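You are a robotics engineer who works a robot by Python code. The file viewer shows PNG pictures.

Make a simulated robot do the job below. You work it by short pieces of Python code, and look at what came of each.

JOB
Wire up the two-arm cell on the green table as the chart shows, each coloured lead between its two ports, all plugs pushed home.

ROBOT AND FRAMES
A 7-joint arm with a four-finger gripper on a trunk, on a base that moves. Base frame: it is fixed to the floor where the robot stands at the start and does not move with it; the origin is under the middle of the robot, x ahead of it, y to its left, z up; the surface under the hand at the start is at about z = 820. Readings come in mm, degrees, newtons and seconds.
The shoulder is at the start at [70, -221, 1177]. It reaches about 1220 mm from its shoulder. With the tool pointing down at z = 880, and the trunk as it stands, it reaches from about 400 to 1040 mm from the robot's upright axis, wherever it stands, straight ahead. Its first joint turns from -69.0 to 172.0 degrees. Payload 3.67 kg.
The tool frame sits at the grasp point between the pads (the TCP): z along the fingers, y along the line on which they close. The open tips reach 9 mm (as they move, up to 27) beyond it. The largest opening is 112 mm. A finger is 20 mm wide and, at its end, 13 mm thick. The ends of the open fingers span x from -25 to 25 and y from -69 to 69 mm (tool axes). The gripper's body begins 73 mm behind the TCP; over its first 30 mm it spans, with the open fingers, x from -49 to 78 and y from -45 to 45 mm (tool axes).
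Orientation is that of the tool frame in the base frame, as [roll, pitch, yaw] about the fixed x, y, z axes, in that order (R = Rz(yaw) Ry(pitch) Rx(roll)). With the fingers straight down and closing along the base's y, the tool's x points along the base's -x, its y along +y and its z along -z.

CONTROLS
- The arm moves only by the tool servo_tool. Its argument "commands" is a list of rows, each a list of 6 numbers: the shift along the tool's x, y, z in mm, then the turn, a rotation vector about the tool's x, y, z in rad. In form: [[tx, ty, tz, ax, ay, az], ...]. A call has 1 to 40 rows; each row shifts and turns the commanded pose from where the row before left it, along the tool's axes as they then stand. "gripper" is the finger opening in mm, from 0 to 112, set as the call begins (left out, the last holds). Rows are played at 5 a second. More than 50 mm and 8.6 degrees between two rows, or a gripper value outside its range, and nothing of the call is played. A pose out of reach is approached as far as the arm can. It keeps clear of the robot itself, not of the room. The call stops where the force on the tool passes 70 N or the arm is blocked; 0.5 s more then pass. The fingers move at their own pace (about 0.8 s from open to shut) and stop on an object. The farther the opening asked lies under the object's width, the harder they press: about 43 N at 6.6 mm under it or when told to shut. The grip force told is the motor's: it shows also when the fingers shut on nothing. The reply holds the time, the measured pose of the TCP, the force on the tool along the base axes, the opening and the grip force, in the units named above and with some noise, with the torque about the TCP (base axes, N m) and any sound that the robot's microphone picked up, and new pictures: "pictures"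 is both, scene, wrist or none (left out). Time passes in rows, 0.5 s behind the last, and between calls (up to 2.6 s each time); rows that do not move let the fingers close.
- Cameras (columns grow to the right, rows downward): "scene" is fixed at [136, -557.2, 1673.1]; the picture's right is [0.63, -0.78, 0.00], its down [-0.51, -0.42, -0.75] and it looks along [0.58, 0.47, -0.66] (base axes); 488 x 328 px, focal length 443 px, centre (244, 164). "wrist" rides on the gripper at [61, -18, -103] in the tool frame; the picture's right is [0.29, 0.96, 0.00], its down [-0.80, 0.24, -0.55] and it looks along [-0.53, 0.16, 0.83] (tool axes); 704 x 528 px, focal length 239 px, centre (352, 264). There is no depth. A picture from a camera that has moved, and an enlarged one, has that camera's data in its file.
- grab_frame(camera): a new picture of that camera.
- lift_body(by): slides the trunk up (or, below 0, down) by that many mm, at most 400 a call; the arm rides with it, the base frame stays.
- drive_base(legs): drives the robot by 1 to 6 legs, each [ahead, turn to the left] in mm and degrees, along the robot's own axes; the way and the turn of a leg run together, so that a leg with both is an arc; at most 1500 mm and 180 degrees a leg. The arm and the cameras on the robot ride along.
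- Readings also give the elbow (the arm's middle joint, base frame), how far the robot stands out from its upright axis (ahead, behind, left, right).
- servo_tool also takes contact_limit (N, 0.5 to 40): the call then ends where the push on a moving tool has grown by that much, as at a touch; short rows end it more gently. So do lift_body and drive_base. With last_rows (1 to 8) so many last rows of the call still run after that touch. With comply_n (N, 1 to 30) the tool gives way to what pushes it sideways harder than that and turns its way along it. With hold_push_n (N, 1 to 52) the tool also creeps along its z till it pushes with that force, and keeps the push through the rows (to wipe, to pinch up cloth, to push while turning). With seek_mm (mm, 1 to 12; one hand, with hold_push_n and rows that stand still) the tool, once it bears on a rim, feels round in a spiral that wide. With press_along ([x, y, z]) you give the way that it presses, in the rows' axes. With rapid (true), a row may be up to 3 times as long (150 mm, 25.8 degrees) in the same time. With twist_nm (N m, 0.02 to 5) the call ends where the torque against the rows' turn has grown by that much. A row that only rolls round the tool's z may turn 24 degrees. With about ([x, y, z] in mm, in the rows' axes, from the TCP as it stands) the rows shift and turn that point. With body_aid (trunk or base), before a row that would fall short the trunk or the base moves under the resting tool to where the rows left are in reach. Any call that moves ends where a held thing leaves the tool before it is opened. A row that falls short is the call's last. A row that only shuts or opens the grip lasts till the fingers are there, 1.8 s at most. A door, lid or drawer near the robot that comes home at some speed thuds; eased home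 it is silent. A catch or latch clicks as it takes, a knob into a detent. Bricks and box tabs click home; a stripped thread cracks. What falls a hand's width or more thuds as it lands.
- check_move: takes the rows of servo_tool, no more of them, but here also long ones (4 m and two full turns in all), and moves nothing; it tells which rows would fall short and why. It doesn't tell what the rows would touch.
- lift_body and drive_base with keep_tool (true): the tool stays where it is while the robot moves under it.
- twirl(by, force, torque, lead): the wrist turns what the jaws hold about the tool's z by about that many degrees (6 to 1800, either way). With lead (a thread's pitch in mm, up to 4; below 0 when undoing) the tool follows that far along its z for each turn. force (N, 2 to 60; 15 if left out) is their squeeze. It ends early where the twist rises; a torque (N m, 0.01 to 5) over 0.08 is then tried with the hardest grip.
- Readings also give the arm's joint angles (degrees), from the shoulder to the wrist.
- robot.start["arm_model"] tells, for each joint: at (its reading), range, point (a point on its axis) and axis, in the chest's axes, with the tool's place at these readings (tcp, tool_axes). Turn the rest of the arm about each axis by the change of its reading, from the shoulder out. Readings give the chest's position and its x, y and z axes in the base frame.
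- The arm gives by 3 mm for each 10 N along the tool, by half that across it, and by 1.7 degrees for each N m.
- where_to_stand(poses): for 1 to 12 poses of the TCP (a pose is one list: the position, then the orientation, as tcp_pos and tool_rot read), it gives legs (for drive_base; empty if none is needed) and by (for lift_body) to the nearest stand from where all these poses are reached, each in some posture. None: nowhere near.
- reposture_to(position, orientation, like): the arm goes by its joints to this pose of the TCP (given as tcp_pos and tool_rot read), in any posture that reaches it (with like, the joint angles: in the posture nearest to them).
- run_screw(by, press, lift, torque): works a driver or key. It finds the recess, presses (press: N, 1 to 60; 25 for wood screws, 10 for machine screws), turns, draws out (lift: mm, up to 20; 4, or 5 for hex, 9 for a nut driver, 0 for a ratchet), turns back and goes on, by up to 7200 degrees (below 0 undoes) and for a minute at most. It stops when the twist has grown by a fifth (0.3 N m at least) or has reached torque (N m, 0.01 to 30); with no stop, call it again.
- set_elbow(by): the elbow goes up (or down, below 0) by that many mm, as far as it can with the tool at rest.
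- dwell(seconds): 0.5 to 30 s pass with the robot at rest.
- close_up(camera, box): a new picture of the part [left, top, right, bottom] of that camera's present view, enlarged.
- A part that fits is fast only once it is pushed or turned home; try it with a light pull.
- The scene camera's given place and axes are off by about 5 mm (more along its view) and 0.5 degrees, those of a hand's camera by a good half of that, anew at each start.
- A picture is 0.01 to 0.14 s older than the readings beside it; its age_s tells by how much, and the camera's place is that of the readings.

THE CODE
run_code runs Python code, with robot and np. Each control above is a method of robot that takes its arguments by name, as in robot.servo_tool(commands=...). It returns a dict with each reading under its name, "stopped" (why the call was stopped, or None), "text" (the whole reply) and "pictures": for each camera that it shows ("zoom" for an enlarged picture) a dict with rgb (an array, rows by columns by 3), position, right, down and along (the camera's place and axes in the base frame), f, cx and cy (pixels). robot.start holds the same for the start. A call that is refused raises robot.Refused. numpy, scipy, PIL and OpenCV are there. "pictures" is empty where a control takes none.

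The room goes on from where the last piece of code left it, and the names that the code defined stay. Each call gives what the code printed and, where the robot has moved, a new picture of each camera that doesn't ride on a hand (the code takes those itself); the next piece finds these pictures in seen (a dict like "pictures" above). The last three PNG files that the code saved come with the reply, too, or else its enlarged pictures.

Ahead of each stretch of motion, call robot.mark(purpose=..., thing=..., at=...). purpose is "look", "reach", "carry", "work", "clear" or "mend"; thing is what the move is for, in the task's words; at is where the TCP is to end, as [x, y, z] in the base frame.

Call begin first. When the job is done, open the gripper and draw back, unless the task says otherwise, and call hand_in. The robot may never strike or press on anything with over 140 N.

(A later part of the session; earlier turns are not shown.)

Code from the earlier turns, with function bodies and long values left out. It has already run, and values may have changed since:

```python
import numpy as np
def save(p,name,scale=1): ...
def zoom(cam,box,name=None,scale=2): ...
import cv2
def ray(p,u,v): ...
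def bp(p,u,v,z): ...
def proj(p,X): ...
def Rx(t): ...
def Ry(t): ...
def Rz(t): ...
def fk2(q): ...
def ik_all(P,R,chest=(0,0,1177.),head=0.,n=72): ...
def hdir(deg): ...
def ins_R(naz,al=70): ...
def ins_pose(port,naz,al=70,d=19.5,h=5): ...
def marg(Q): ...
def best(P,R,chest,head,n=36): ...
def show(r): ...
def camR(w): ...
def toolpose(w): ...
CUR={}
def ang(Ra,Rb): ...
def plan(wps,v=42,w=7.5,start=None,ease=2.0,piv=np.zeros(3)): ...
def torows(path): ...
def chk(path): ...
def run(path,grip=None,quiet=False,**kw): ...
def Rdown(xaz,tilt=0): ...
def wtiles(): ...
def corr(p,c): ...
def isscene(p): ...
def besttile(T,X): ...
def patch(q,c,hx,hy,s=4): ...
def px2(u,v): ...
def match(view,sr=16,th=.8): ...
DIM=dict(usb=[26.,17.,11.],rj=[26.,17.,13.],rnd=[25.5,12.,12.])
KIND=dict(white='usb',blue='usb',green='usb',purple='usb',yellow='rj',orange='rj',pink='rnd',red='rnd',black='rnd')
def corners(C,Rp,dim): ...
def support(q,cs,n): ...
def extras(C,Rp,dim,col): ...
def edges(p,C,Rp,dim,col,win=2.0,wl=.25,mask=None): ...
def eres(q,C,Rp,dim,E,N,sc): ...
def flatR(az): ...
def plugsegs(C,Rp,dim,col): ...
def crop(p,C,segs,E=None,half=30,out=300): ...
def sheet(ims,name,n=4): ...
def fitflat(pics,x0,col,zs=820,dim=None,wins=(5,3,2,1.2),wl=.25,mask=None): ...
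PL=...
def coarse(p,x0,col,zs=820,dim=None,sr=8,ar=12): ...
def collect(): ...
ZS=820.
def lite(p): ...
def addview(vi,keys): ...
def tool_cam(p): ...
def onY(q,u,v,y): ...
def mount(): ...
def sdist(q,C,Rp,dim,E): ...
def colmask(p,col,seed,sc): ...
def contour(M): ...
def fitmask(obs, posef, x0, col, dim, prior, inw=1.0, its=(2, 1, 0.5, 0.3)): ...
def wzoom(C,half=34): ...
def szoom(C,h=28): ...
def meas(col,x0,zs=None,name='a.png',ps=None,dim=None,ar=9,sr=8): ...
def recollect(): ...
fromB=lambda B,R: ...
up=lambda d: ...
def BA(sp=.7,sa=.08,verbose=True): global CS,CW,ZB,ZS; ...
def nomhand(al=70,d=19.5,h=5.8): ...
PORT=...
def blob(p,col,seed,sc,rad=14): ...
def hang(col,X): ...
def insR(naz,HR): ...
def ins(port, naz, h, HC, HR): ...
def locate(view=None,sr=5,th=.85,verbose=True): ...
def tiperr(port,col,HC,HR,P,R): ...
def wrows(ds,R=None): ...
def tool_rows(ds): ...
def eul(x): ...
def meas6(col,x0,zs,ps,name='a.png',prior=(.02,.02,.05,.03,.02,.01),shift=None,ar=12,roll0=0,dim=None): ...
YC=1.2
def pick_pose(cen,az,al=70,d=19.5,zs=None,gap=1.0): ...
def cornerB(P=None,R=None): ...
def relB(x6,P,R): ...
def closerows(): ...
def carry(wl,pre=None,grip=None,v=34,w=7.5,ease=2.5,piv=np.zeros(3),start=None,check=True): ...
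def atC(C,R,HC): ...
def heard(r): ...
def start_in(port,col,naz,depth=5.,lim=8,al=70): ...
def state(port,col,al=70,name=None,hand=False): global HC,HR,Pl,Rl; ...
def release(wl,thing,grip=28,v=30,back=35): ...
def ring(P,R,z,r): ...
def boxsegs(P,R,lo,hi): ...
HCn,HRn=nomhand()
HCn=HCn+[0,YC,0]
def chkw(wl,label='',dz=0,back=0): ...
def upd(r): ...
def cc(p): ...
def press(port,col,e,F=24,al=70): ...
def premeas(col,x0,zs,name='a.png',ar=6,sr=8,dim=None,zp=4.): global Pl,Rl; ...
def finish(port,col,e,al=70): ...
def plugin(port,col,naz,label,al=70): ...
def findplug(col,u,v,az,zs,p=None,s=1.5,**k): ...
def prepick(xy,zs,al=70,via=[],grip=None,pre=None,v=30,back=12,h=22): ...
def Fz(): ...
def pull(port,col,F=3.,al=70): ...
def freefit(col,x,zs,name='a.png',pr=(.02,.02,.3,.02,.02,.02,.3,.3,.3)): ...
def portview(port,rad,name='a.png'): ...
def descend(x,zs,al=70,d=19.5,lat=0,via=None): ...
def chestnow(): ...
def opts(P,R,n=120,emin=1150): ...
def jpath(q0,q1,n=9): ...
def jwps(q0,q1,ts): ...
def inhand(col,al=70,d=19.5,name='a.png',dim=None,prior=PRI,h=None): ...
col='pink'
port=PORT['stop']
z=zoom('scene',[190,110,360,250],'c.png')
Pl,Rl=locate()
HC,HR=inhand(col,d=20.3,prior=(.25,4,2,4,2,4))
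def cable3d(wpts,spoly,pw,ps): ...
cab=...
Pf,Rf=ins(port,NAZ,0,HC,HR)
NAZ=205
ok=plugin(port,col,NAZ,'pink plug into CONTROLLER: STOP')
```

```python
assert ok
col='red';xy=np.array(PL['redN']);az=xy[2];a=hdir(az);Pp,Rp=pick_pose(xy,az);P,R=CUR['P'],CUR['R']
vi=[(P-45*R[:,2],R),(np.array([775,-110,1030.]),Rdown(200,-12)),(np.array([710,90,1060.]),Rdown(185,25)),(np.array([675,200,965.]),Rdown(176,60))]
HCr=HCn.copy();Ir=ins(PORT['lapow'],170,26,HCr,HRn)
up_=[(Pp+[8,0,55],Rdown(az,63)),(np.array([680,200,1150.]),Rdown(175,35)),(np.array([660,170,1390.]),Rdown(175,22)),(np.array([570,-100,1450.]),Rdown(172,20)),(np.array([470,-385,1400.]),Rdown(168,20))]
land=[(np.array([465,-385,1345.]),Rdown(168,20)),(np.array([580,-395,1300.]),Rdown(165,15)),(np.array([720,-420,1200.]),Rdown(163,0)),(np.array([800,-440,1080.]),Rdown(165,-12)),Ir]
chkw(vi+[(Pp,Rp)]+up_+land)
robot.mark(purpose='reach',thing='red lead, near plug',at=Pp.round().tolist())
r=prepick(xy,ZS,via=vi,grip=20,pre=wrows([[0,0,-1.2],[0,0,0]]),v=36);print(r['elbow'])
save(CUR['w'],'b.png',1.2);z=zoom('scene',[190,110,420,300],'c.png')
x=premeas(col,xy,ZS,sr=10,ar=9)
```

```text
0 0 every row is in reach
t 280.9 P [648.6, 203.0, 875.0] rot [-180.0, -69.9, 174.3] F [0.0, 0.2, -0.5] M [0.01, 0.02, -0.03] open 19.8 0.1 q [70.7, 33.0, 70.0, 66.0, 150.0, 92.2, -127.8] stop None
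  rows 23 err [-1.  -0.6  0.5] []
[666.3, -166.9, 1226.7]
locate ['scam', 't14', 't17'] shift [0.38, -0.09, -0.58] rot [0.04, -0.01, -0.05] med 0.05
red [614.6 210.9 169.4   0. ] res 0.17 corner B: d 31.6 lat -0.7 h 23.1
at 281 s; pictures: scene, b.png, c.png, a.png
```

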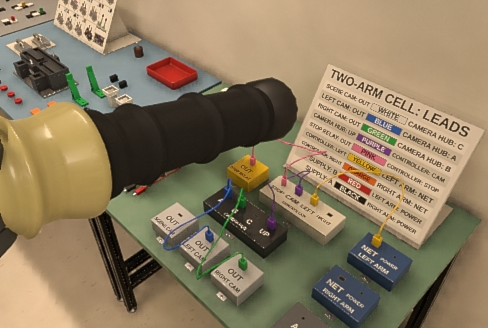

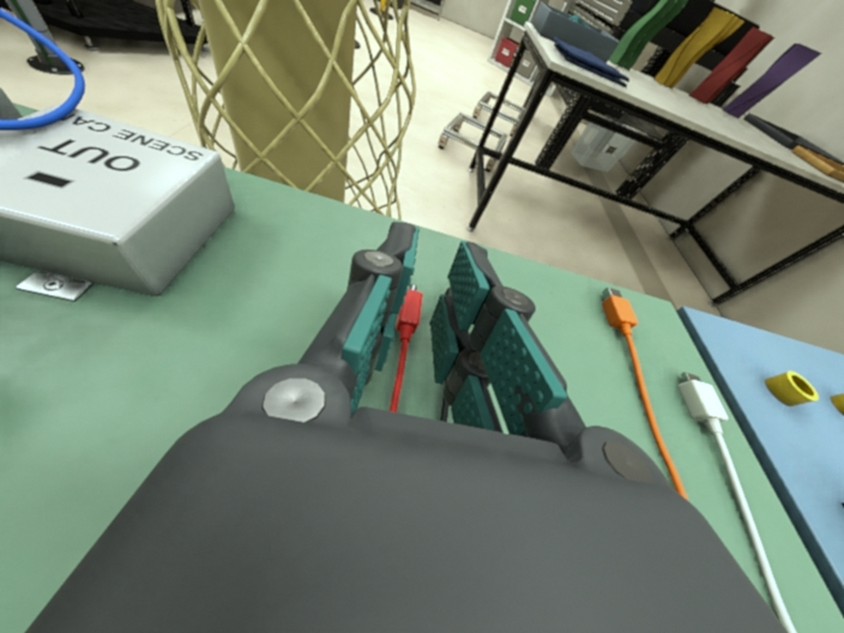

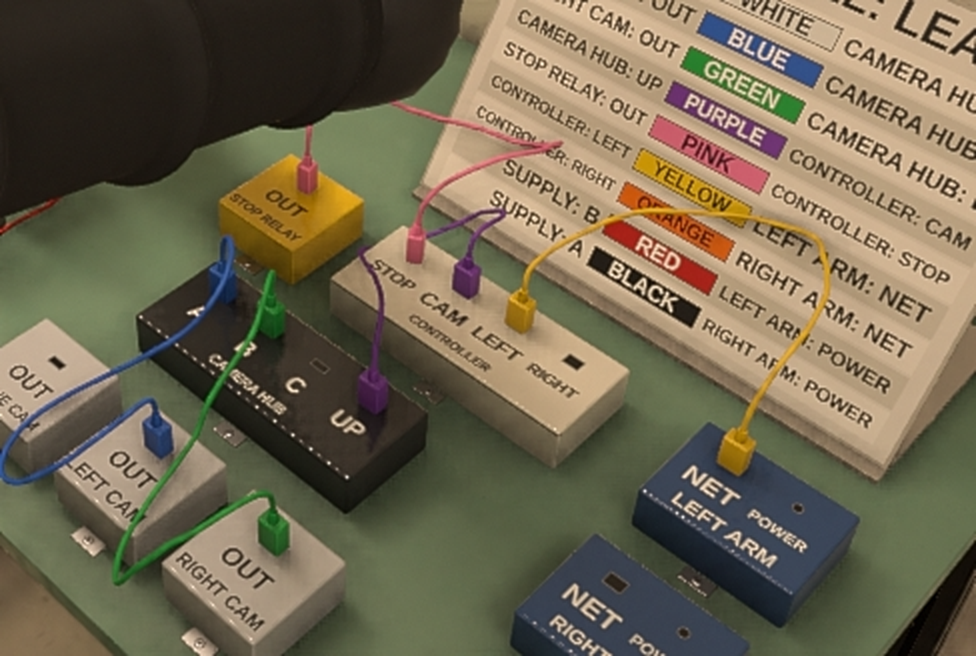

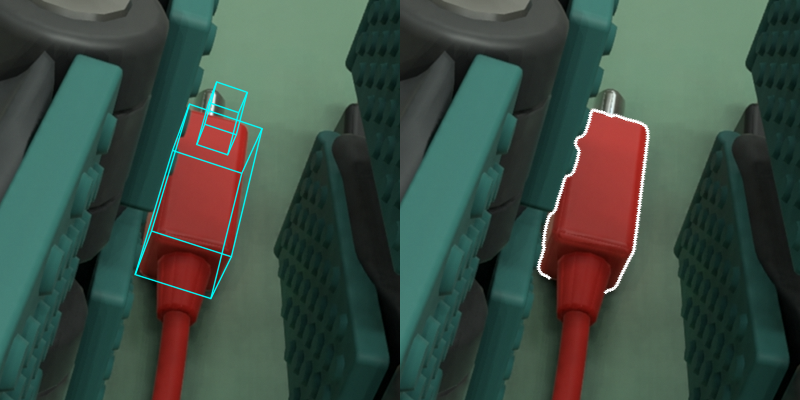

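```python
def nofinger(p,E):
    im=cv2.GaussianBlur(np.asarray(p['rgb']).astype(np.float32),(0,0),1.)+2
    T=((im[...,0]/im[...,1]<.66)&(im[...,2]/im[...,1]>.8)&(im[...,2]/im[...,1]<1.12)).astype(np.uint8)
    T=cv2.dilate(cv2.morphologyEx(T,cv2.MORPH_OPEN,np.ones((5,5),np.uint8)),np.ones((15,15),np.uint8))
    return E[T[E[:,1].astype(int),E[:,0].astype(int)]==0]
def premeas(col,x0,zs,name='a.png',ar=6,sr=8,dim=None,zp=4.):
    global Pl,Rl
    dim=dim or DIM[KIND[col]]
    Pl,Rl=locate();Pw,Rw=toolpose(CUR['w'])
    if np.linalg.norm(Pl-Pw)<1e-3: Pl=CUR['P'].copy();zp=min(zp,1.5)
    C=np.r_[x0[:2],zs+dim[2]/2];p=wzoom(C);Rd=Rl@Rw.T
    q=cc(p);q['position']=Pl+Rd@(q['position']-Pw)
    for k in('right','down','along'): q[k]=Rd@q[k]
    x1,s=coarse(p,x0,col,zs,dim,ar=ar,sr=sr);C=np.r_[x1[:2],C[2]];q0=cc(p)
    E=nofinger(p,contour(colmask(p,col,proj(q0,C),q['f']/((C-q['position'])@q['along']))))
    pf=lambda x:(np.r_[x[:2],C[2]+x[3]],flatR(x[2]))
    x,sel,e=fitmask([(q,E)],pf,np.r_[x1,0],col,dim,np.array([.02,.02,.02,zp]),inw=.6);Cc,Rp=pf(x);Cv=Pw+Rd.T@(Cc-Pl)
    if name: sheet([crop(p,Cv,plugsegs(Cv,Rd.T@Rp,dim,col),None,32,400),crop(p,Cv,[],sel[0][1][::2],32,400)],name,2)
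    b=Rp.T@(cornerB(Pl,Rl)-Cc);print(col,x,'res',round(e,2),'corner B: d',round(13.2-b[0],1),'lat',round(b[1],1),'h',round(b[2]+dim[2]/2,1))
    return x
x=premeas(col,np.r_[x[:2],174],ZS,ar=3)
assert abs(x[2]-174.3)<3
r=descend(x,ZS,d=19.8)
x=premeas(col,x[:3],ZS,name='b.png',ar=3)
```

```text
locate ['scam', 't14', 't17'] shift [0.38, -0.09, -0.58] rot [0.04, -0.01, -0.05] med 0.05
red [614.4 210.2 174.2   0. ] res 0.04 corner B: d 31.7 lat 0.1 h 23.1
t 283.6 P [636.8, 206.2, 852.7] rot [180.0, -69.8, 174.1] F [0.6, -1.5, 1.4] M [-0.01, -0.01, 0.01] open 19.8 0.0 q [69.1, 32.1, 69.9, 65.2, 149.5, 91.1, -128.6] stop stopped in row 11: the force on the tool changed by as much as was asked; the commanded pose now lies on the row's line, as far along as the tool got
locate ['t17'] shift [-0.14, 0.02, 0.19] rot [0.01, -0.0, 0.01] med 0.0
red [614.7 210.6 174.5   0. ] res 0.04 corner B: d 19.9 lat -0.9 h 0.7
at 284 s; pictures: scene, a.png, b.png
```

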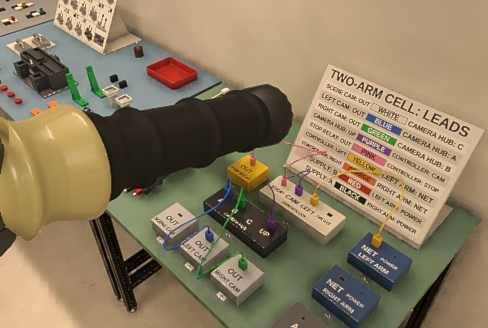

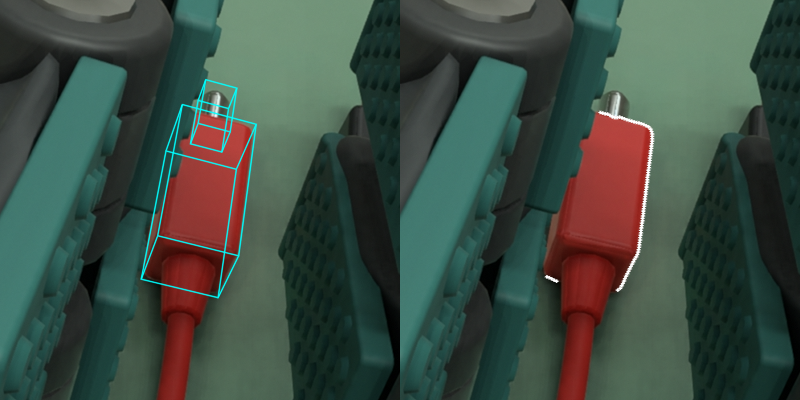

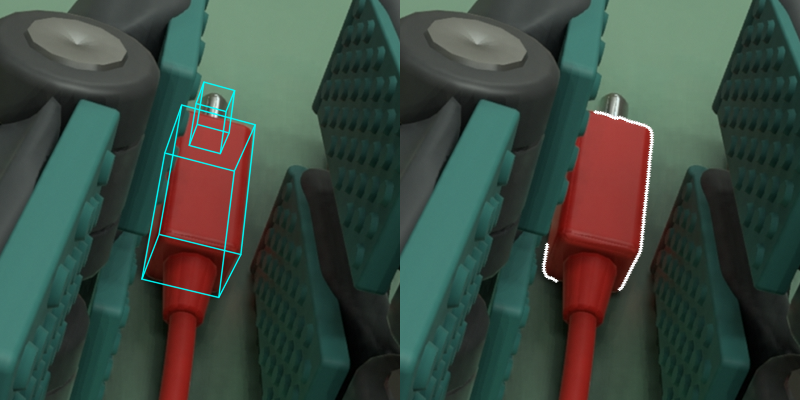

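```python
HC,HR=nomhand(70,19.9,5.6);HC=HC+[0,1.,0];Pp=CUR['P']
up_=[(Pp+[8,0,55],Rdown(174,63)),(np.array([720,195,1130.]),Rdown(175,38)),(np.array([760,175,1370.]),Rdown(175,24)),(np.array([610,-60,1455.]),Rdown(172,20)),(np.array([490,-300,1440.]),Rdown(169,20)),(np.array([462,-380,1400.]),Rdown(168,20))]
robot.mark(purpose='carry',thing='red lead',at=[462,-380,1400])
r=carry(up_,pre=wrows([[0,0,.7],[0,0,0],[0,0,0]]),grip=2,v=42,ease=4);print(r['elbow'])
save(CUR['w'],'b.png',1.5);z=zoom('scene',[240,160,460,328],'c.png')
HC,HR=inhand(col,d=19.9,h=5.6,prior=(.25,4,2,4,2,4))
```

```text
would fall short: row 26, 27, 28, 29, 30, 31, 32, 33 (row 26: joint 1, 6 at its end (1 is at the shoulder); short by 32.0 mm and 0.0 degrees; another posture of the arm reaches the last pose; with body_aid the robot looks for a place from which the rows are in reach)
Traceback (most recent call last):
  File "code103", line 5, in <module>
    r=carry(up_,pre=wrows([[0,0,.7],[0,0,0],[0,0,0]]),grip=2,v=42,ease=4);print(r['elbow'])
  File "code44", line 9, in carry
    if 'every row is in reach' not in t: print(t);raise Exception('reach')
                                                  ^^^^^^^^^^^^^^^^^^^^^^^^
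Exception: reach
at 284 s; pictures: scene
```

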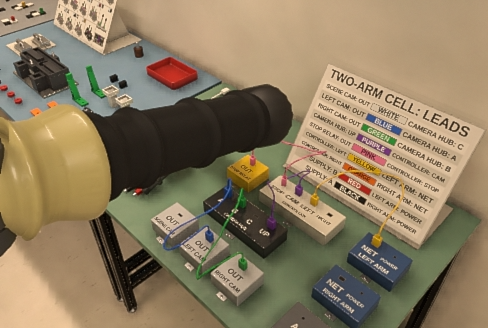

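```python
def okpath(wl,v=42,w=7.5):
    path=plan(wl,v=v,w=w,ease=1);k=int(np.ceil((len(path)-1)/39));pp=path[::k]+([path[-1]] if (len(path)-1)%k else [])
    t=robot.check_move(commands=torows(pp))['text'];return 'ok' if 'every row' in t else t.split('(',1)[1].split('; another')[0].replace('(1 is at the shoulder)','')[:70]+f' /{len(pp)-1}'
def mk(azs,tl,xm=610):
    R=Rdown(azs,tl);off=-R[:,0]*0
    dl=hdir(azs)*(62+.25*tl)
    A=lambda x,y,z,R=R:(np.array([x,y,z])+dl,R)
    up_=[(Pp+[8,0,55],Rdown(174,63)),(np.array([720,195,1130.]),Rdown(175,38)),(np.array([760,175,1370.]),Rdown((175+azs)/2,(24+tl)/2)),A(xm+65,-60,1455),A(560,-310,1440),A(525,-385,1400)]
    land=[A(528,-385,1345),A(640,-395,1300),(np.array([720,-420,1200.]),Rdown((165+azs)/2,(tl-10)/2)),(np.array([800,-440,1080.]),Rdown(165,-12)),Ir]
    return up_,land
for azs in(168,140,110):
    for tl in(20,10,0,-10,-20):
        u,l=mk(azs,tl);print(azs,tl,okpath(u),'|',okpath(u+l))
save(CUR['w'],'a.png',.3)
```

```text
168 20 row 24: joint 1, 6 at its end ; short by 4.0 mm and 0.0 degrees /30 | row 12: joint 1, 6 at its end ; short by 12.0 mm and 0.0 degrees /23
168 10 row 24: joint 1, 6 at its end ; short by 6.0 mm and 0.0 degrees /30 | row 12: joint 1, 6 at its end ; short by 13.0 mm and 0.0 degrees /23
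168 0 row 24: joint 1, 6 at its end ; short by 7.0 mm and 0.0 degrees /30 | row 12: joint 1, 6 at its end ; short by 14.0 mm and 0.0 degrees /23
168 -10 row 24: joint 1, 6 at its end ; short by 9.0 mm and 0.0 degrees /30 | row 12: joint 1, 6 at its end ; short by 14.0 mm and 0.0 degrees /23
168 -20 row 24: joint 1, 6 at its end ; short by 10.0 mm and 0.0 degrees; the  /30 | row 12: joint 1, 6 at its end ; short by 12.0 mm and 0.0 degrees /23
140 20 ok | ok
140 10 ok | ok
140 0 row 24: joint 1, 6 at its end ; short by 16.0 mm and 0.0 degrees /29 | row 12: joint 1, 6 at its end ; short by 17.0 mm and 0.0 degrees /23
140 -10 row 24: joint 1, 6 at its end ; short by 27.0 mm and 0.0 degrees /29 | row 12: joint 1, 6 at its end ; short by 26.0 mm and 0.0 degrees /23
140 -20 row 25: joint 1, 6 at its end ; short by 42.0 mm and 0.0 degrees; the  /30 | row 12: joint 1, 6 at its end ; short by 32.0 mm and 0.0 degrees /23
110 20 ok | ok
110 10 ok | ok
110 0 row 25: joint 1, 6 at its end ; short by 35.0 mm and 0.0 degrees /29 | row 13: joint 1, 6 at its end ; short by 82.0 mm and 0.0 degrees /23
110 -10 row 24: joint 1, 6 at its end ; short by 10.0 mm and 0.0 degrees /29 | row 12: joint 1, 6 at its end ; short by 10.0 mm and 0.0 degrees /23
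110 -20 row 25: joint 1, 6 at its end ; short by 27.0 mm and 0.0 degrees /30 | row 12: joint 1, 6 at its end ; short by 16.0 mm and 0.0 degrees /23
at 284 s; pictures: scene, a.png
```

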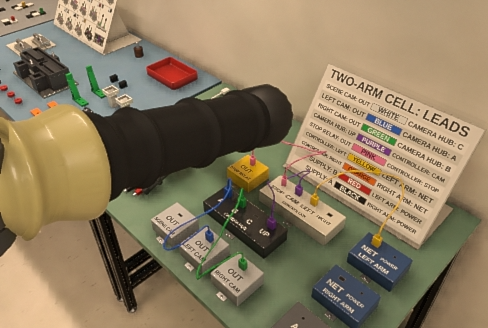

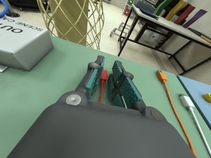

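```python
u,l=mk(135,20);print(okpath(u),okpath(u+l))
robot.mark(purpose='carry',thing='red lead',at=u[-1][0].round().tolist())
r=carry(u,pre=wrows([[0,0,.7],[0,0,0],[0,0,0]]),grip=2,v=42,ease=4);print(r['elbow'])
save(CUR['w'],'b.png',1.5);z=zoom('scene',[240,160,460,328],'c.png')
HC,HR=inhand(col,d=19.9,h=5.6,prior=(.25,4,2,4,2,4))
```

```text
ok ok
t 292.8 P [477.9, -339.7, 1402.0] rot [-179.9, -20.3, 135.0] F [-0.2, -0.5, -0.1] M [0.01, 0.03, -0.01] open 13.2 42.9 q [98.0, 117.7, 117.1, 130.7, 133.5, 115.4, -77.7] stop None
  rows 35 err [-0.8 -0.1  1.9] []
[222.8, -676.9, 1373.0]
in hand: along,lat,up,roll,pitch,yaw [-0.02, 0.11, -0.11, -0.0, 0.05, 0.04] res 0.06
at 294 s; pictures: scene, b.png, c.png, a.png
```

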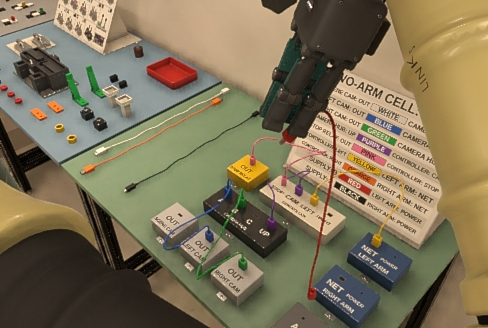

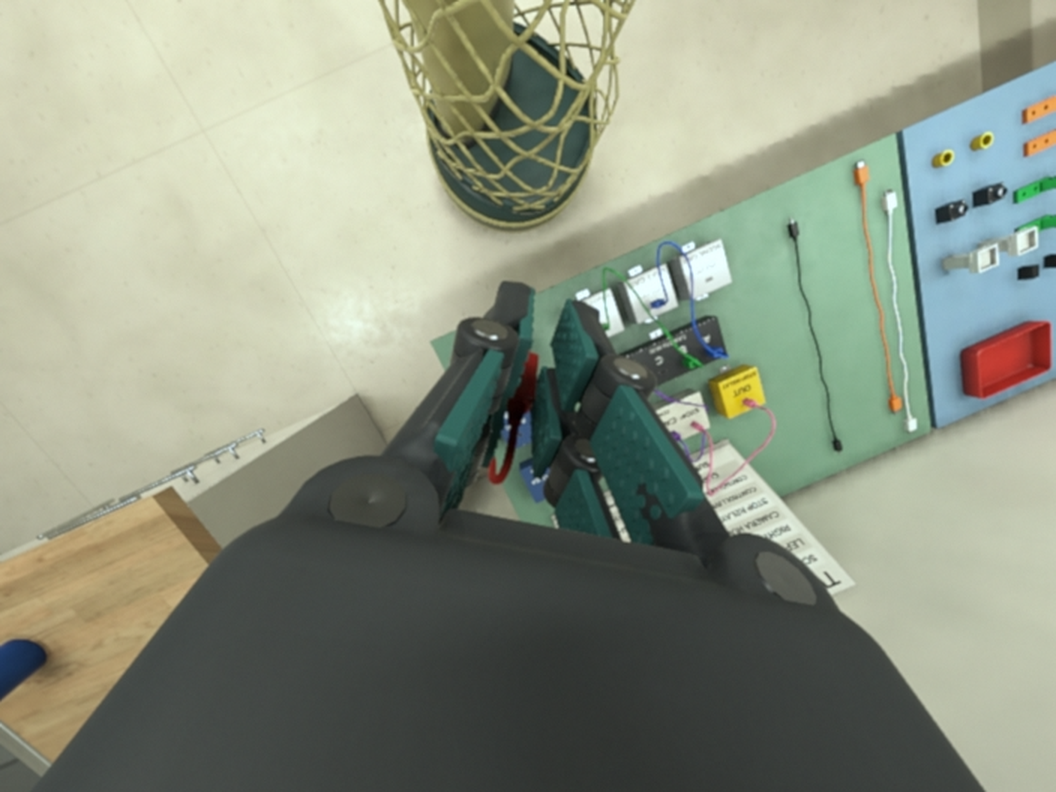

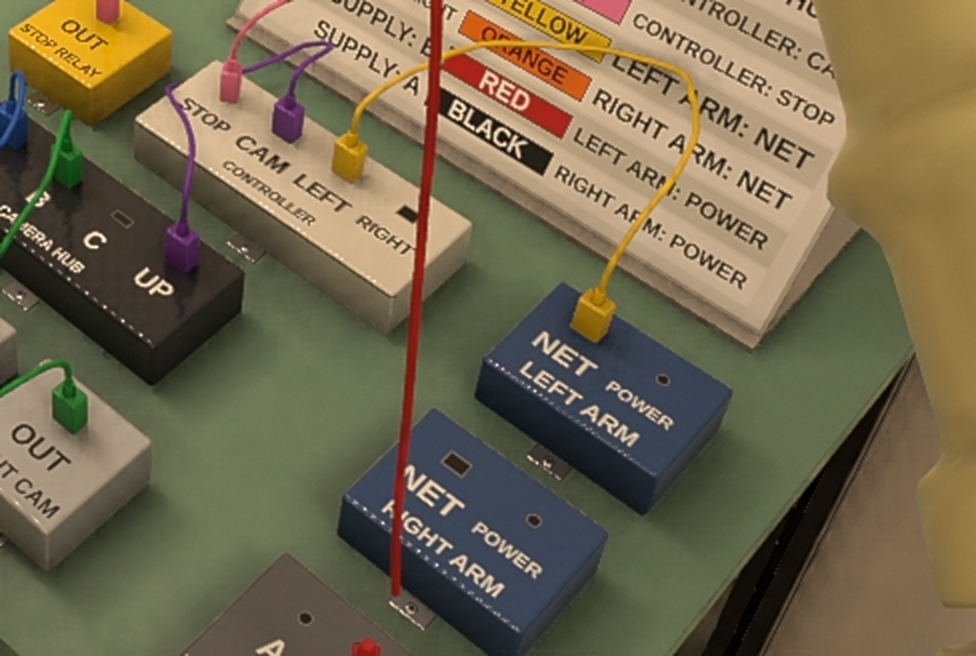

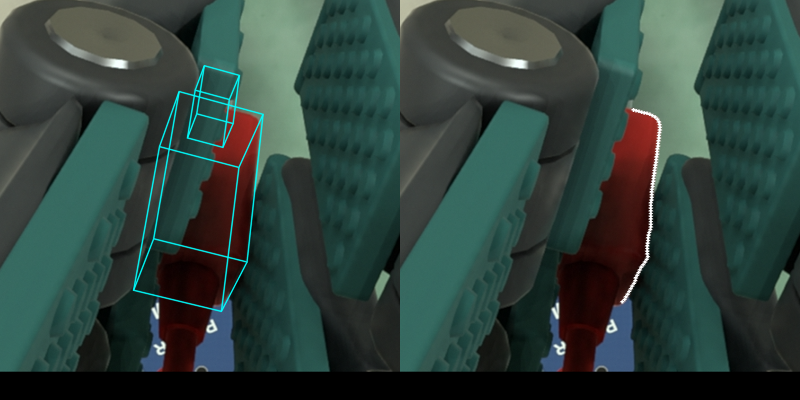

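```python
import inspect
p=robot.grab_frame(camera='scene')
print(p.keys())
save(p['pictures']['scene'],'s.png',2)
```

```text
dict_keys(['stopped', 'text', 'taken', 'pictures'])
at 297 s; pictures: s.png
```

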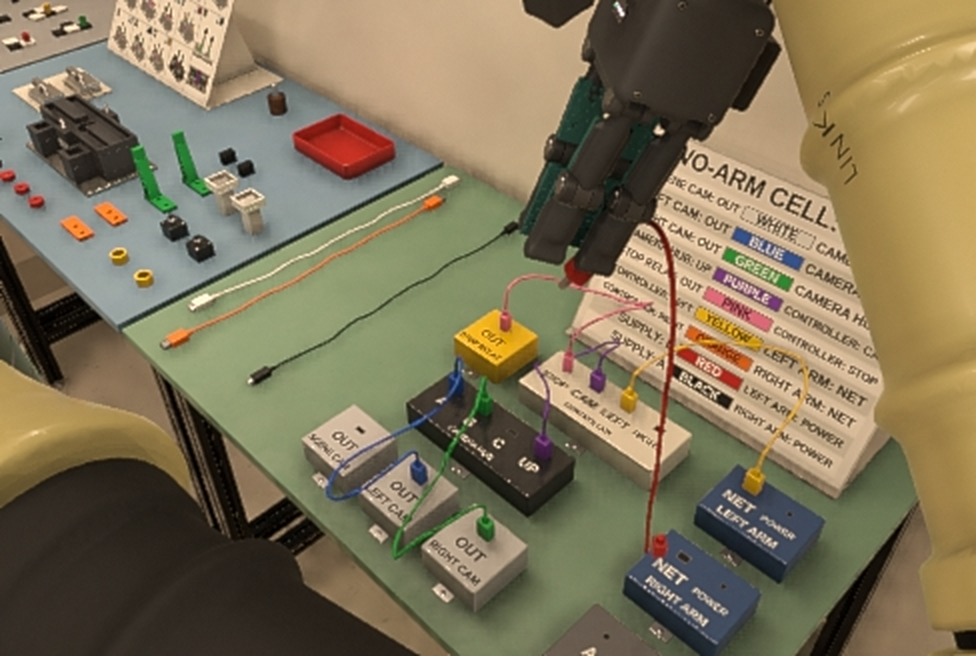

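```python
a=zoom('scene',[290,230,370,310],'a.png')
w=robot.grab_frame(camera='wrist')['pictures']['wrist'];save(w,'w.png',1.5)
print(CUR['P'],cc(a)['position'])
```

```text
[ 476.8 -337.8 1401.9] [ 135.4 -554.6 1670.8]
at 300 s; pictures: a.png, w.png
```

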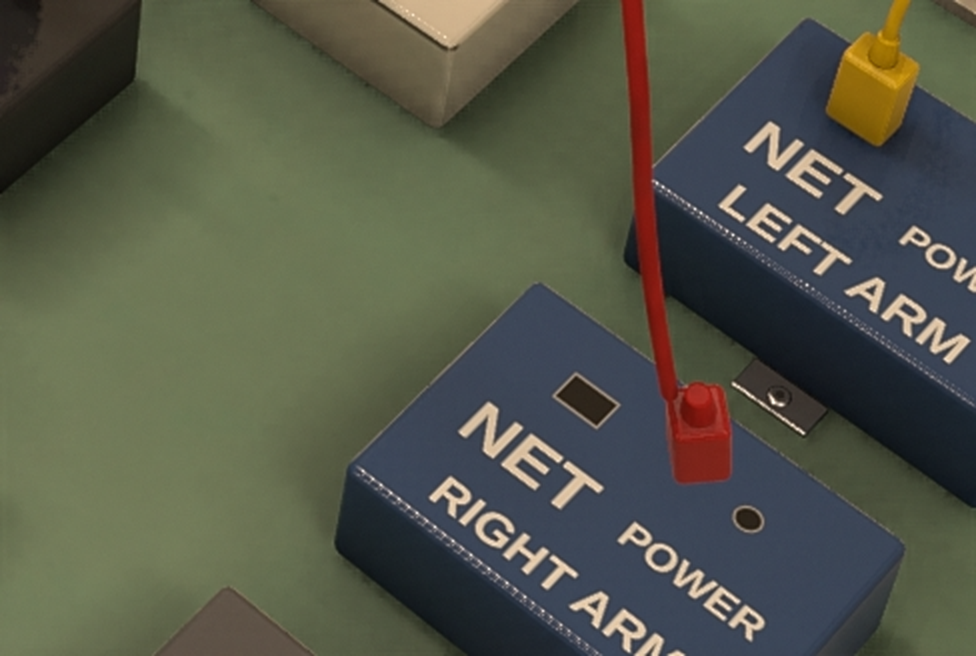

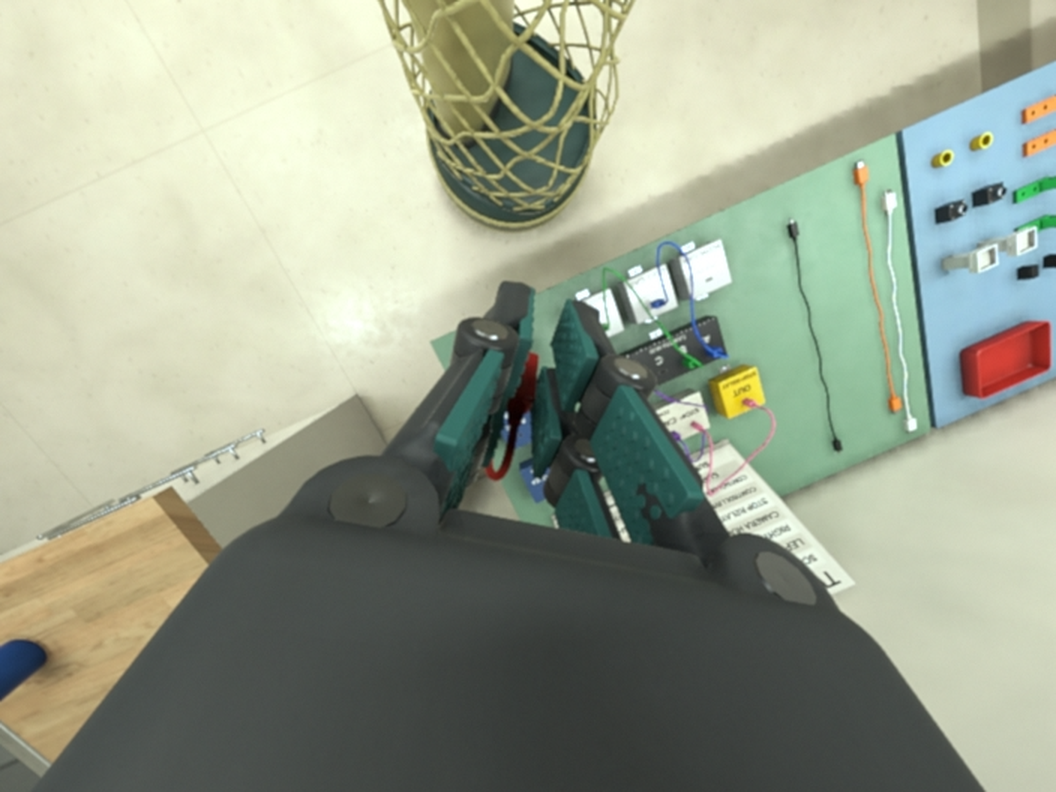

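```python
from PIL import Image
ims=[]
for i in range(8):
    a=robot.close_up(camera='scene',box=[305,245,365,305]);p=list(a['pictures'].values())[0]
    ims.append(np.array(Image.fromarray(p['rgb']).resize((330,330))));print(a['taken'] if 'taken' in a else a['text'][:60])
Image.fromarray(np.vstack([np.hstack(ims[:4]),np.hstack(ims[4:])])).save('a.png')
```

```text
5.47 times; it has an f, cx and cy of its own
5.47 times; it has an f, cx and cy of its own
5.47 times; it has an f, cx and cy of its own
5.47 times; it has an f, cx and cy of its own
5.47 times; it has an f, cx and cy of its own
5.47 times; it has an f, cx and cy of its own
5.47 times; it has an f, cx and cy of its own
5.47 times; it has an f, cx and cy of its own
at 304 s; pictures: a.png
```

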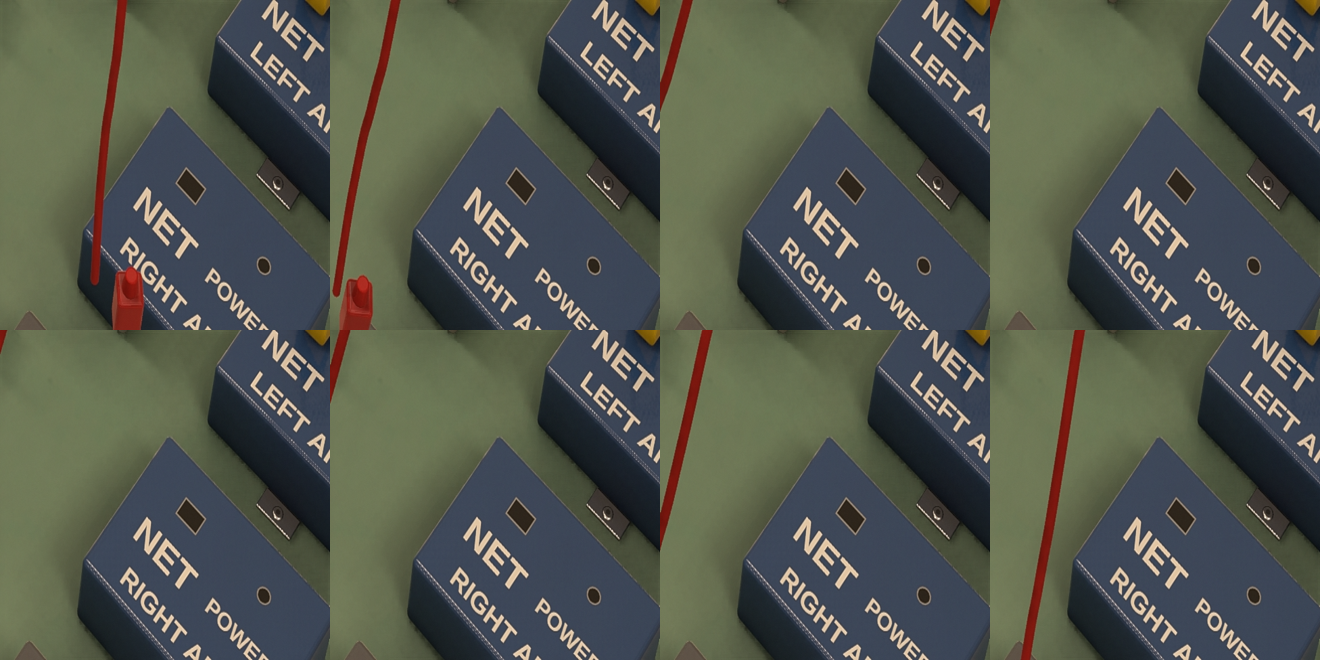

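```python
import cv2,re,time
def redplug(p,vmin=200):
    im=p['rgb'].astype(float);m=((im[...,0]>1.9*im[...,1])&(im[...,0]>1.9*im[...,2])&(im[...,0]>70)).astype(np.uint8)
    m[:vmin]=0;m2=cv2.morphologyEx(m,cv2.MORPH_OPEN,np.ones((4,4),np.uint8))
    ys,xs=np.nonzero(m2)
    return (xs.mean(),ys.mean()) if len(xs) else (np.nan,np.nan)
T=[];ims=[]
for i in range(30):
    a=robot.grab_frame(camera='scene');p=a['pictures']['scene'];T.append(redplug(p));ims.append(p['rgb'])
print(a['text'],a['taken'],{k:v for k,v in p.items() if k!='rgb'})
print(np.round(T,1).tolist())
Image.fromarray(np.min(np.array(ims)[:,:,:,:],0)).resize((976,656)).save('a.png')
```

```text
taken  {'position': array([ 136. , -557.2, 1673.1]), 'right': array([ 0.6, -0.8,  0. ]), 'down': array([-0.5, -0.4, -0.7]), 'along': array([ 0.6,  0.5, -0.7]), 'f': 442.7, 'cx': 244.0, 'cy': 164.0, 'age_s': 0.032}
[[268.1, 302.6], [263.4, 309.4], [267.9, 317.5], [279.7, 323.8], [nan, nan], [nan, nan], [340.5, 315.0], [349.3, 289.8], [349.5, 260.5], [352.0, 323.7], [346.7, 321.4], [327.7, 310.3], [312.0, 306.5], [295.9, 301.9], [281.6, 299.5], [269.4, 300.9], [267.0, 306.3], [271.4, 313.8], [281.2, 322.2], [296.0, 326.1], [321.5, 301.5], [335.1, 289.0], [345.5, 318.0], [351.5, 326.5], [350.5, 321.5], [346.6, 322.3], [336.5, 318.2], [323.3, 313.2], [308.4, 306.8], [294.0, 301.4]]
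at 309 s; pictures: a.png
```

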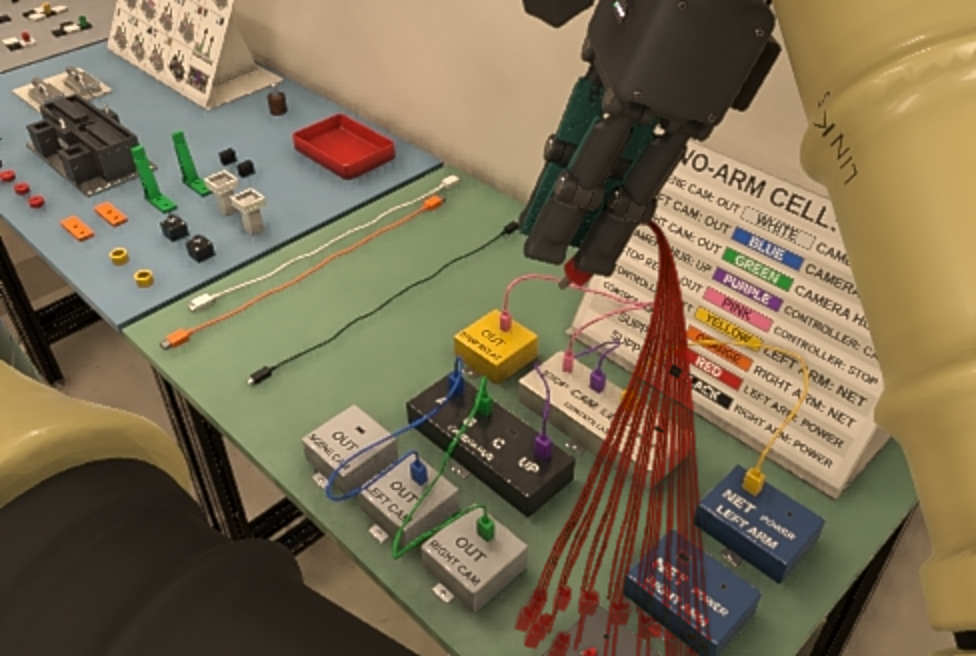

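```python
r=robot.dwell(seconds=25);upd(r)
def swing(n=15,name='a.png'):
    T=[];ims=[]
    for i in range(n):
        a=robot.grab_frame(camera='scene');p=a['pictures']['scene'];ims.append(p['rgb'])
    Image.fromarray(np.min(np.array(ims),0)).resize((976,656)).save(name);return ims
ims=swing();print(np.round([redplug(dict(rgb=i),280) for i in ims],1).tolist())
```

```text
[[307.3, 316.8], [311.3, 320.5], [314.9, 322.8], [319.8, 314.0], [320.4, 325.7], [321.0, 326.5], [320.5, 326.5], [319.6, 310.5], [315.9, 325.3], [312.8, 317.1], [307.9, 322.4], [304.0, 320.3], [300.8, 317.0], [298.6, 314.1], [297.9, 311.9]]
at 339 s; pictures: scene, a.png
```

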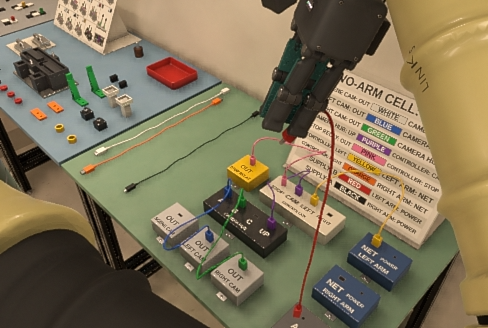

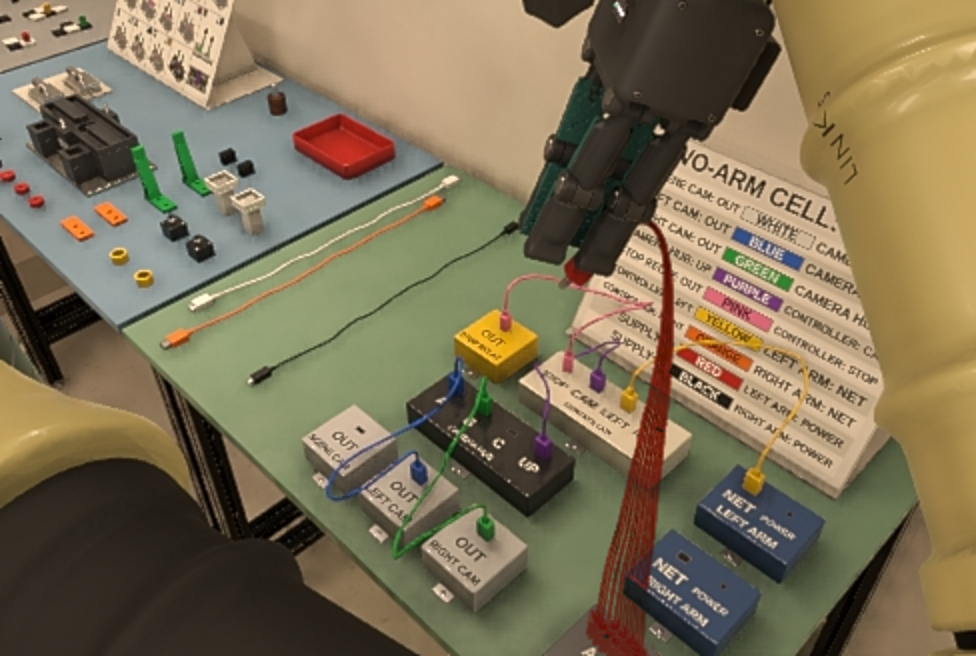

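```python
r=robot.dwell(seconds=20);upd(r)
ims=swing();U=np.array([redplug(dict(rgb=i),305) for i in ims]);print(U.round(1).tolist())
p=robot.grab_frame(camera='scene')['pictures']['scene'];q=cc(p);uv=np.nanmean(U,0)
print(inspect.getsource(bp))
for z in(915,925,935,945): print(z,bp(q,uv,z) if True else '')
print([(np.round(P),) for P,R in l])
```

```text
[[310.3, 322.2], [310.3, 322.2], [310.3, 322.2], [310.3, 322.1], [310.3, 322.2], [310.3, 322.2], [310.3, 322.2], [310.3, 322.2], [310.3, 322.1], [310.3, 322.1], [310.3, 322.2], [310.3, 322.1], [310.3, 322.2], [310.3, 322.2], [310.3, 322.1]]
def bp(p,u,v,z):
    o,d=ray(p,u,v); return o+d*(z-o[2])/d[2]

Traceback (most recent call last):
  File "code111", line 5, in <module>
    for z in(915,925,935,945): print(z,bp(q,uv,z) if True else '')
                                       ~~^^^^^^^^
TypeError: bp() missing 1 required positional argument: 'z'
at 360 s; pictures: scene, a.png
```

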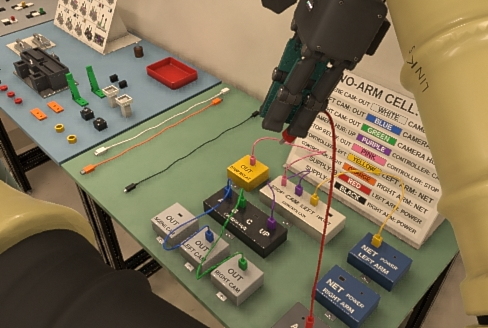

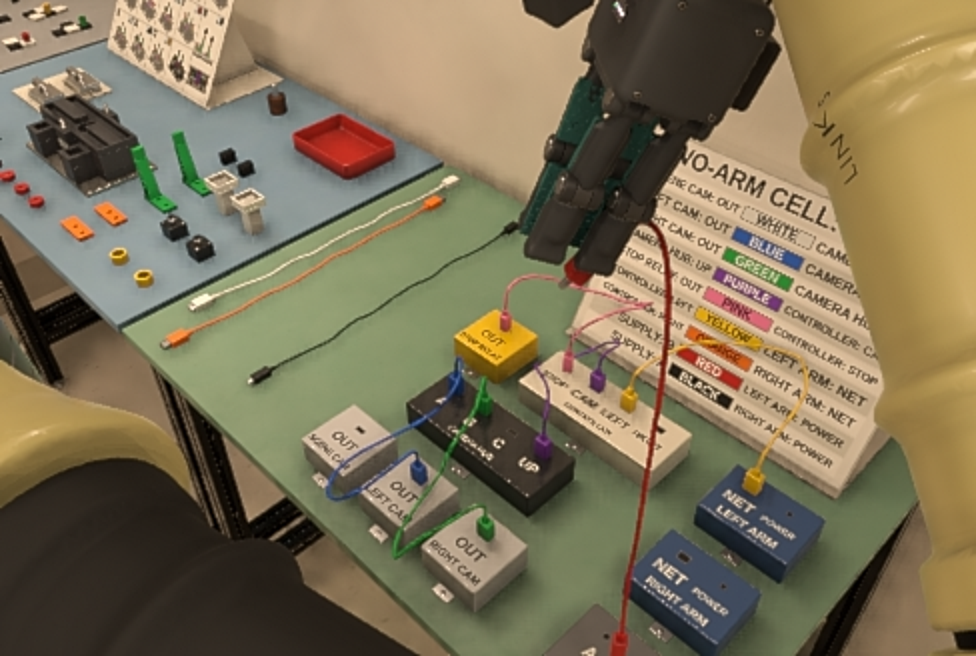

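```python
for z in(915,925,935,945,955): print(z,bp(q,*uv,z))
print([np.round(P).tolist() for P,R in l])
X=bp(q,*uv,935)
pa=wzoom(X,70);pb=zoom('scene',[280,278,350,328])
sheet([np.array(Image.fromarray(pa['rgb']).resize((600,450))),np.array(Image.fromarray(pb['rgb']).resize((600,450)))],'a.png',2)
```

```text
915 [ 534.5 -378.5  915. ]
925 [ 529.2 -380.8  925. ]
935 [ 523.9 -383.1  935. ]
945 [ 518.7 -385.4  945. ]
955 [ 513.4 -387.8  955. ]
[[481.0, -338.0, 1345.0], [593.0, -348.0, 1300.0], [720.0, -420.0, 1200.0], [800.0, -440.0, 1080.0], [789.0, -423.0, 921.0]]
at 360 s; pictures: a.png
```

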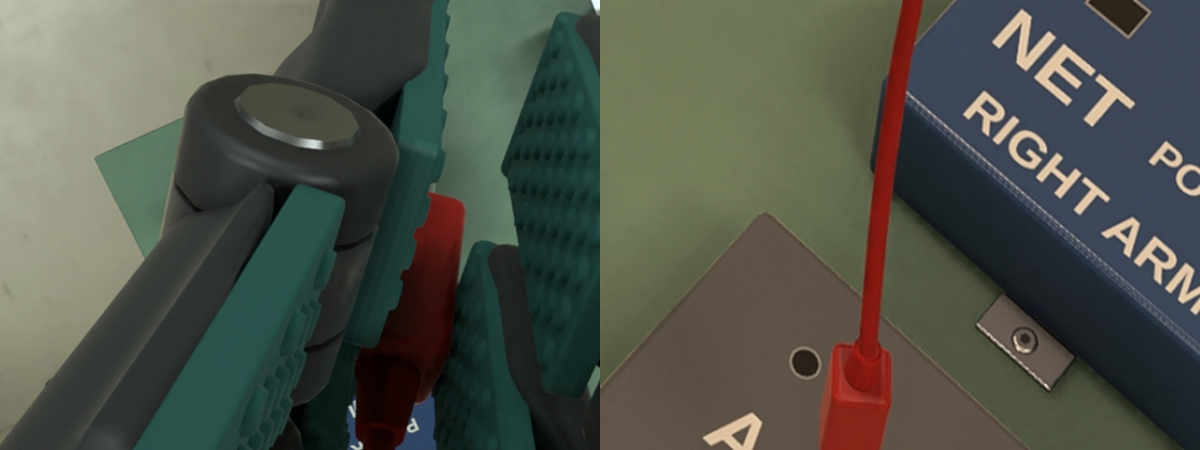

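```python
Ir=ins(PORT['lapow'],170,26,HC,HR)
robot.mark(purpose='carry',thing='red plug to LEFT ARM POWER',at=Ir[0].round().tolist())
R0=l[0][1]
wl=[(np.array([481,-343,1352.]),R0),(np.array([515,-347,1328.]),R0),(np.array([593,-354,1298.]),R0),l[2]]
print(okpath(wl+[l[3],Ir]))
r=carry(wl,v=22,ease=3)
w=robot.grab_frame(camera='wrist')['pictures']['wrist'];save(w,'w.png',1.5)
pb=zoom('scene',[250,228,400,328],'a.png')
```

```text
ok
t 365.4 P [718.9, -422.1, 1201.4] rot [179.8, -4.9, 149.8] F [0.0, -0.7, 0.3] M [0.04, 0.0, -0.03] open 13.2 42.9 q [78.7, 108.5, 104.0, 113.6, 98.2, 93.6, -114.1] stop None
  rows 20 err [-2.   0.1  1.3] []
at 365 s; pictures: scene, w.png, a.png
```

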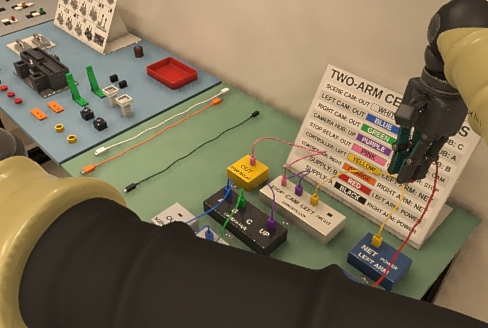

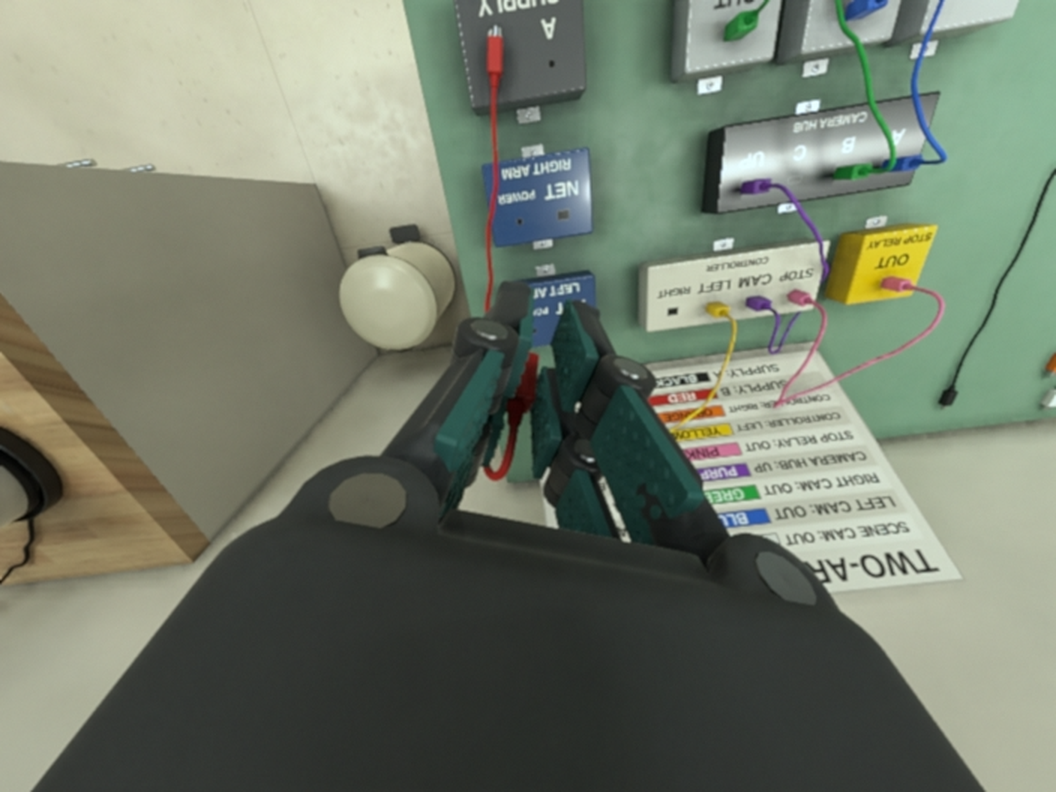

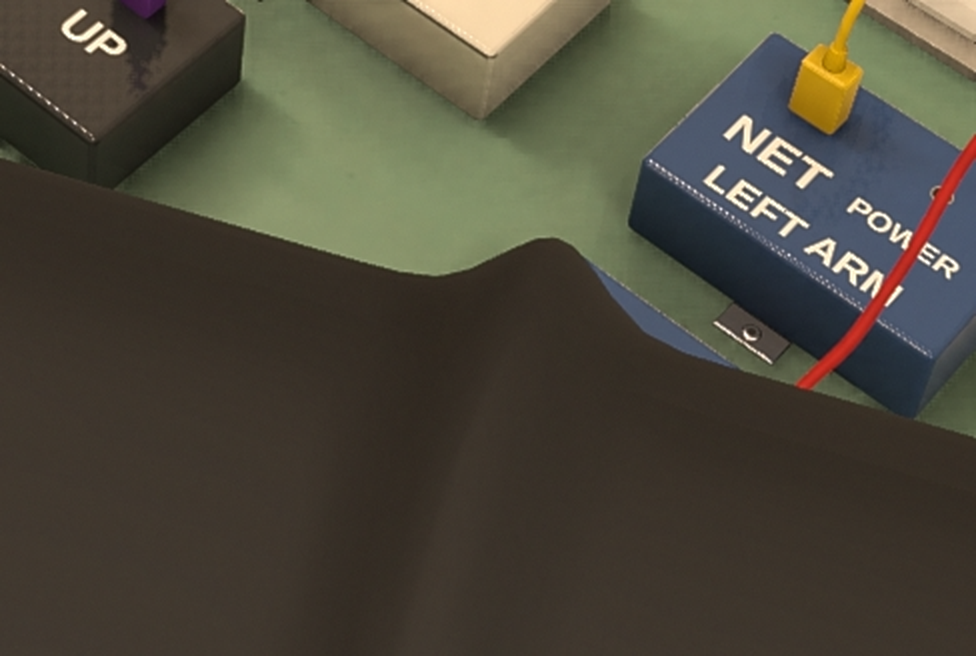

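```python
print(CUR['r']['elbow'])
qw=cc(w)
for nm,(u,v),z in[('floor corner1',(378,350),0),('wood corner',(208,558),820),('panel near-bottom?',(378,350),820),('bin',(410,290),0)]:
    print(nm,bp(qw,u/1.5,v/1.5,z))
for z in(1000,1200,1400): print('top',z,bp(qw,315/1.5,185/1.5,z),bp(qw,0,160/1.5,z))
print('plug',bp(qw,495/1.5,55/1.5,865))
save(w,'w.png',1)
```

```text
[310.9, -658.1, 1417.8]
floor corner1 [ 1033.3 -1064.6     0. ]
wood corner [ 1133.5 -1178.5   820. ]
panel near-bottom? [ 801.1 -654.3  820. ]
bin [ 849.8 -856.7    0. ]
top 1000 [ 618.7 -553.2 1000. ] [ 553.4 -759.4 1000. ]
top 1200 [ 646.6 -460.3 1200. ] [ 623.4 -533.7 1200. ]
top 1400 [ 674.6 -367.4 1400. ] [ 693.4 -308.  1400. ]
plug [ 544.1 -401.5  865. ]
at 365 s; pictures: w.png
```

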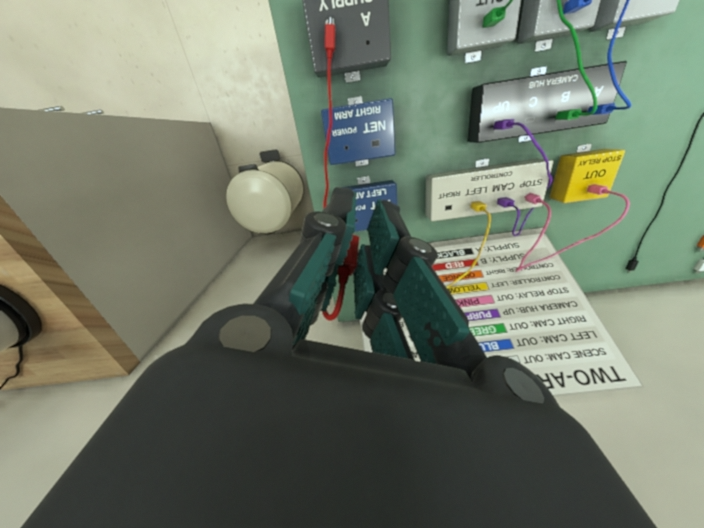

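```python
r=carry([l[3],Ir],v=26,ease=3)
Pl,Rl=locate();HC,HR=inhand('red',d=19.9,prior=(.25,4,2,4,2,4),name='b.png');tiperr(PORT['lapow'],'red',HC,HR,Pl,Rl)
portview(PORT['lapow'],3.5,'a.png')
w=robot.grab_frame(camera='wrist')['pictures']['wrist'];save(w,'w.png',1.5)
```

```text
t 369.9 P [794.2, -424.9, 921.1] rot [179.8, 19.9, 169.8] F [0.4, -1.1, 0.8] M [0.0, -0.01, 0.01] open 13.2 43.0 q [72.1, 100.2, 75.1, 109.0, 59.6, 47.3, -115.8] stop None
  rows 16 err [ 3.5 -2.2 -0.3] []
locate ['right', 't4', 't5', 't6', 't7', 't22'] shift [-0.43, 2.31, -1.27] rot [0.06, 0.05, 0.04] med 0.06
in hand: along,lat,up,roll,pitch,yaw [-0.33, 0.12, -0.13, 0.0, 0.04, 0.03] res 0.04
tip-port (table axes) [2.69, -0.35, 15.07] axis lean [0.2, 0.1] n az 175.6
at 370 s; pictures: scene, b.png, a.png, w.png
```

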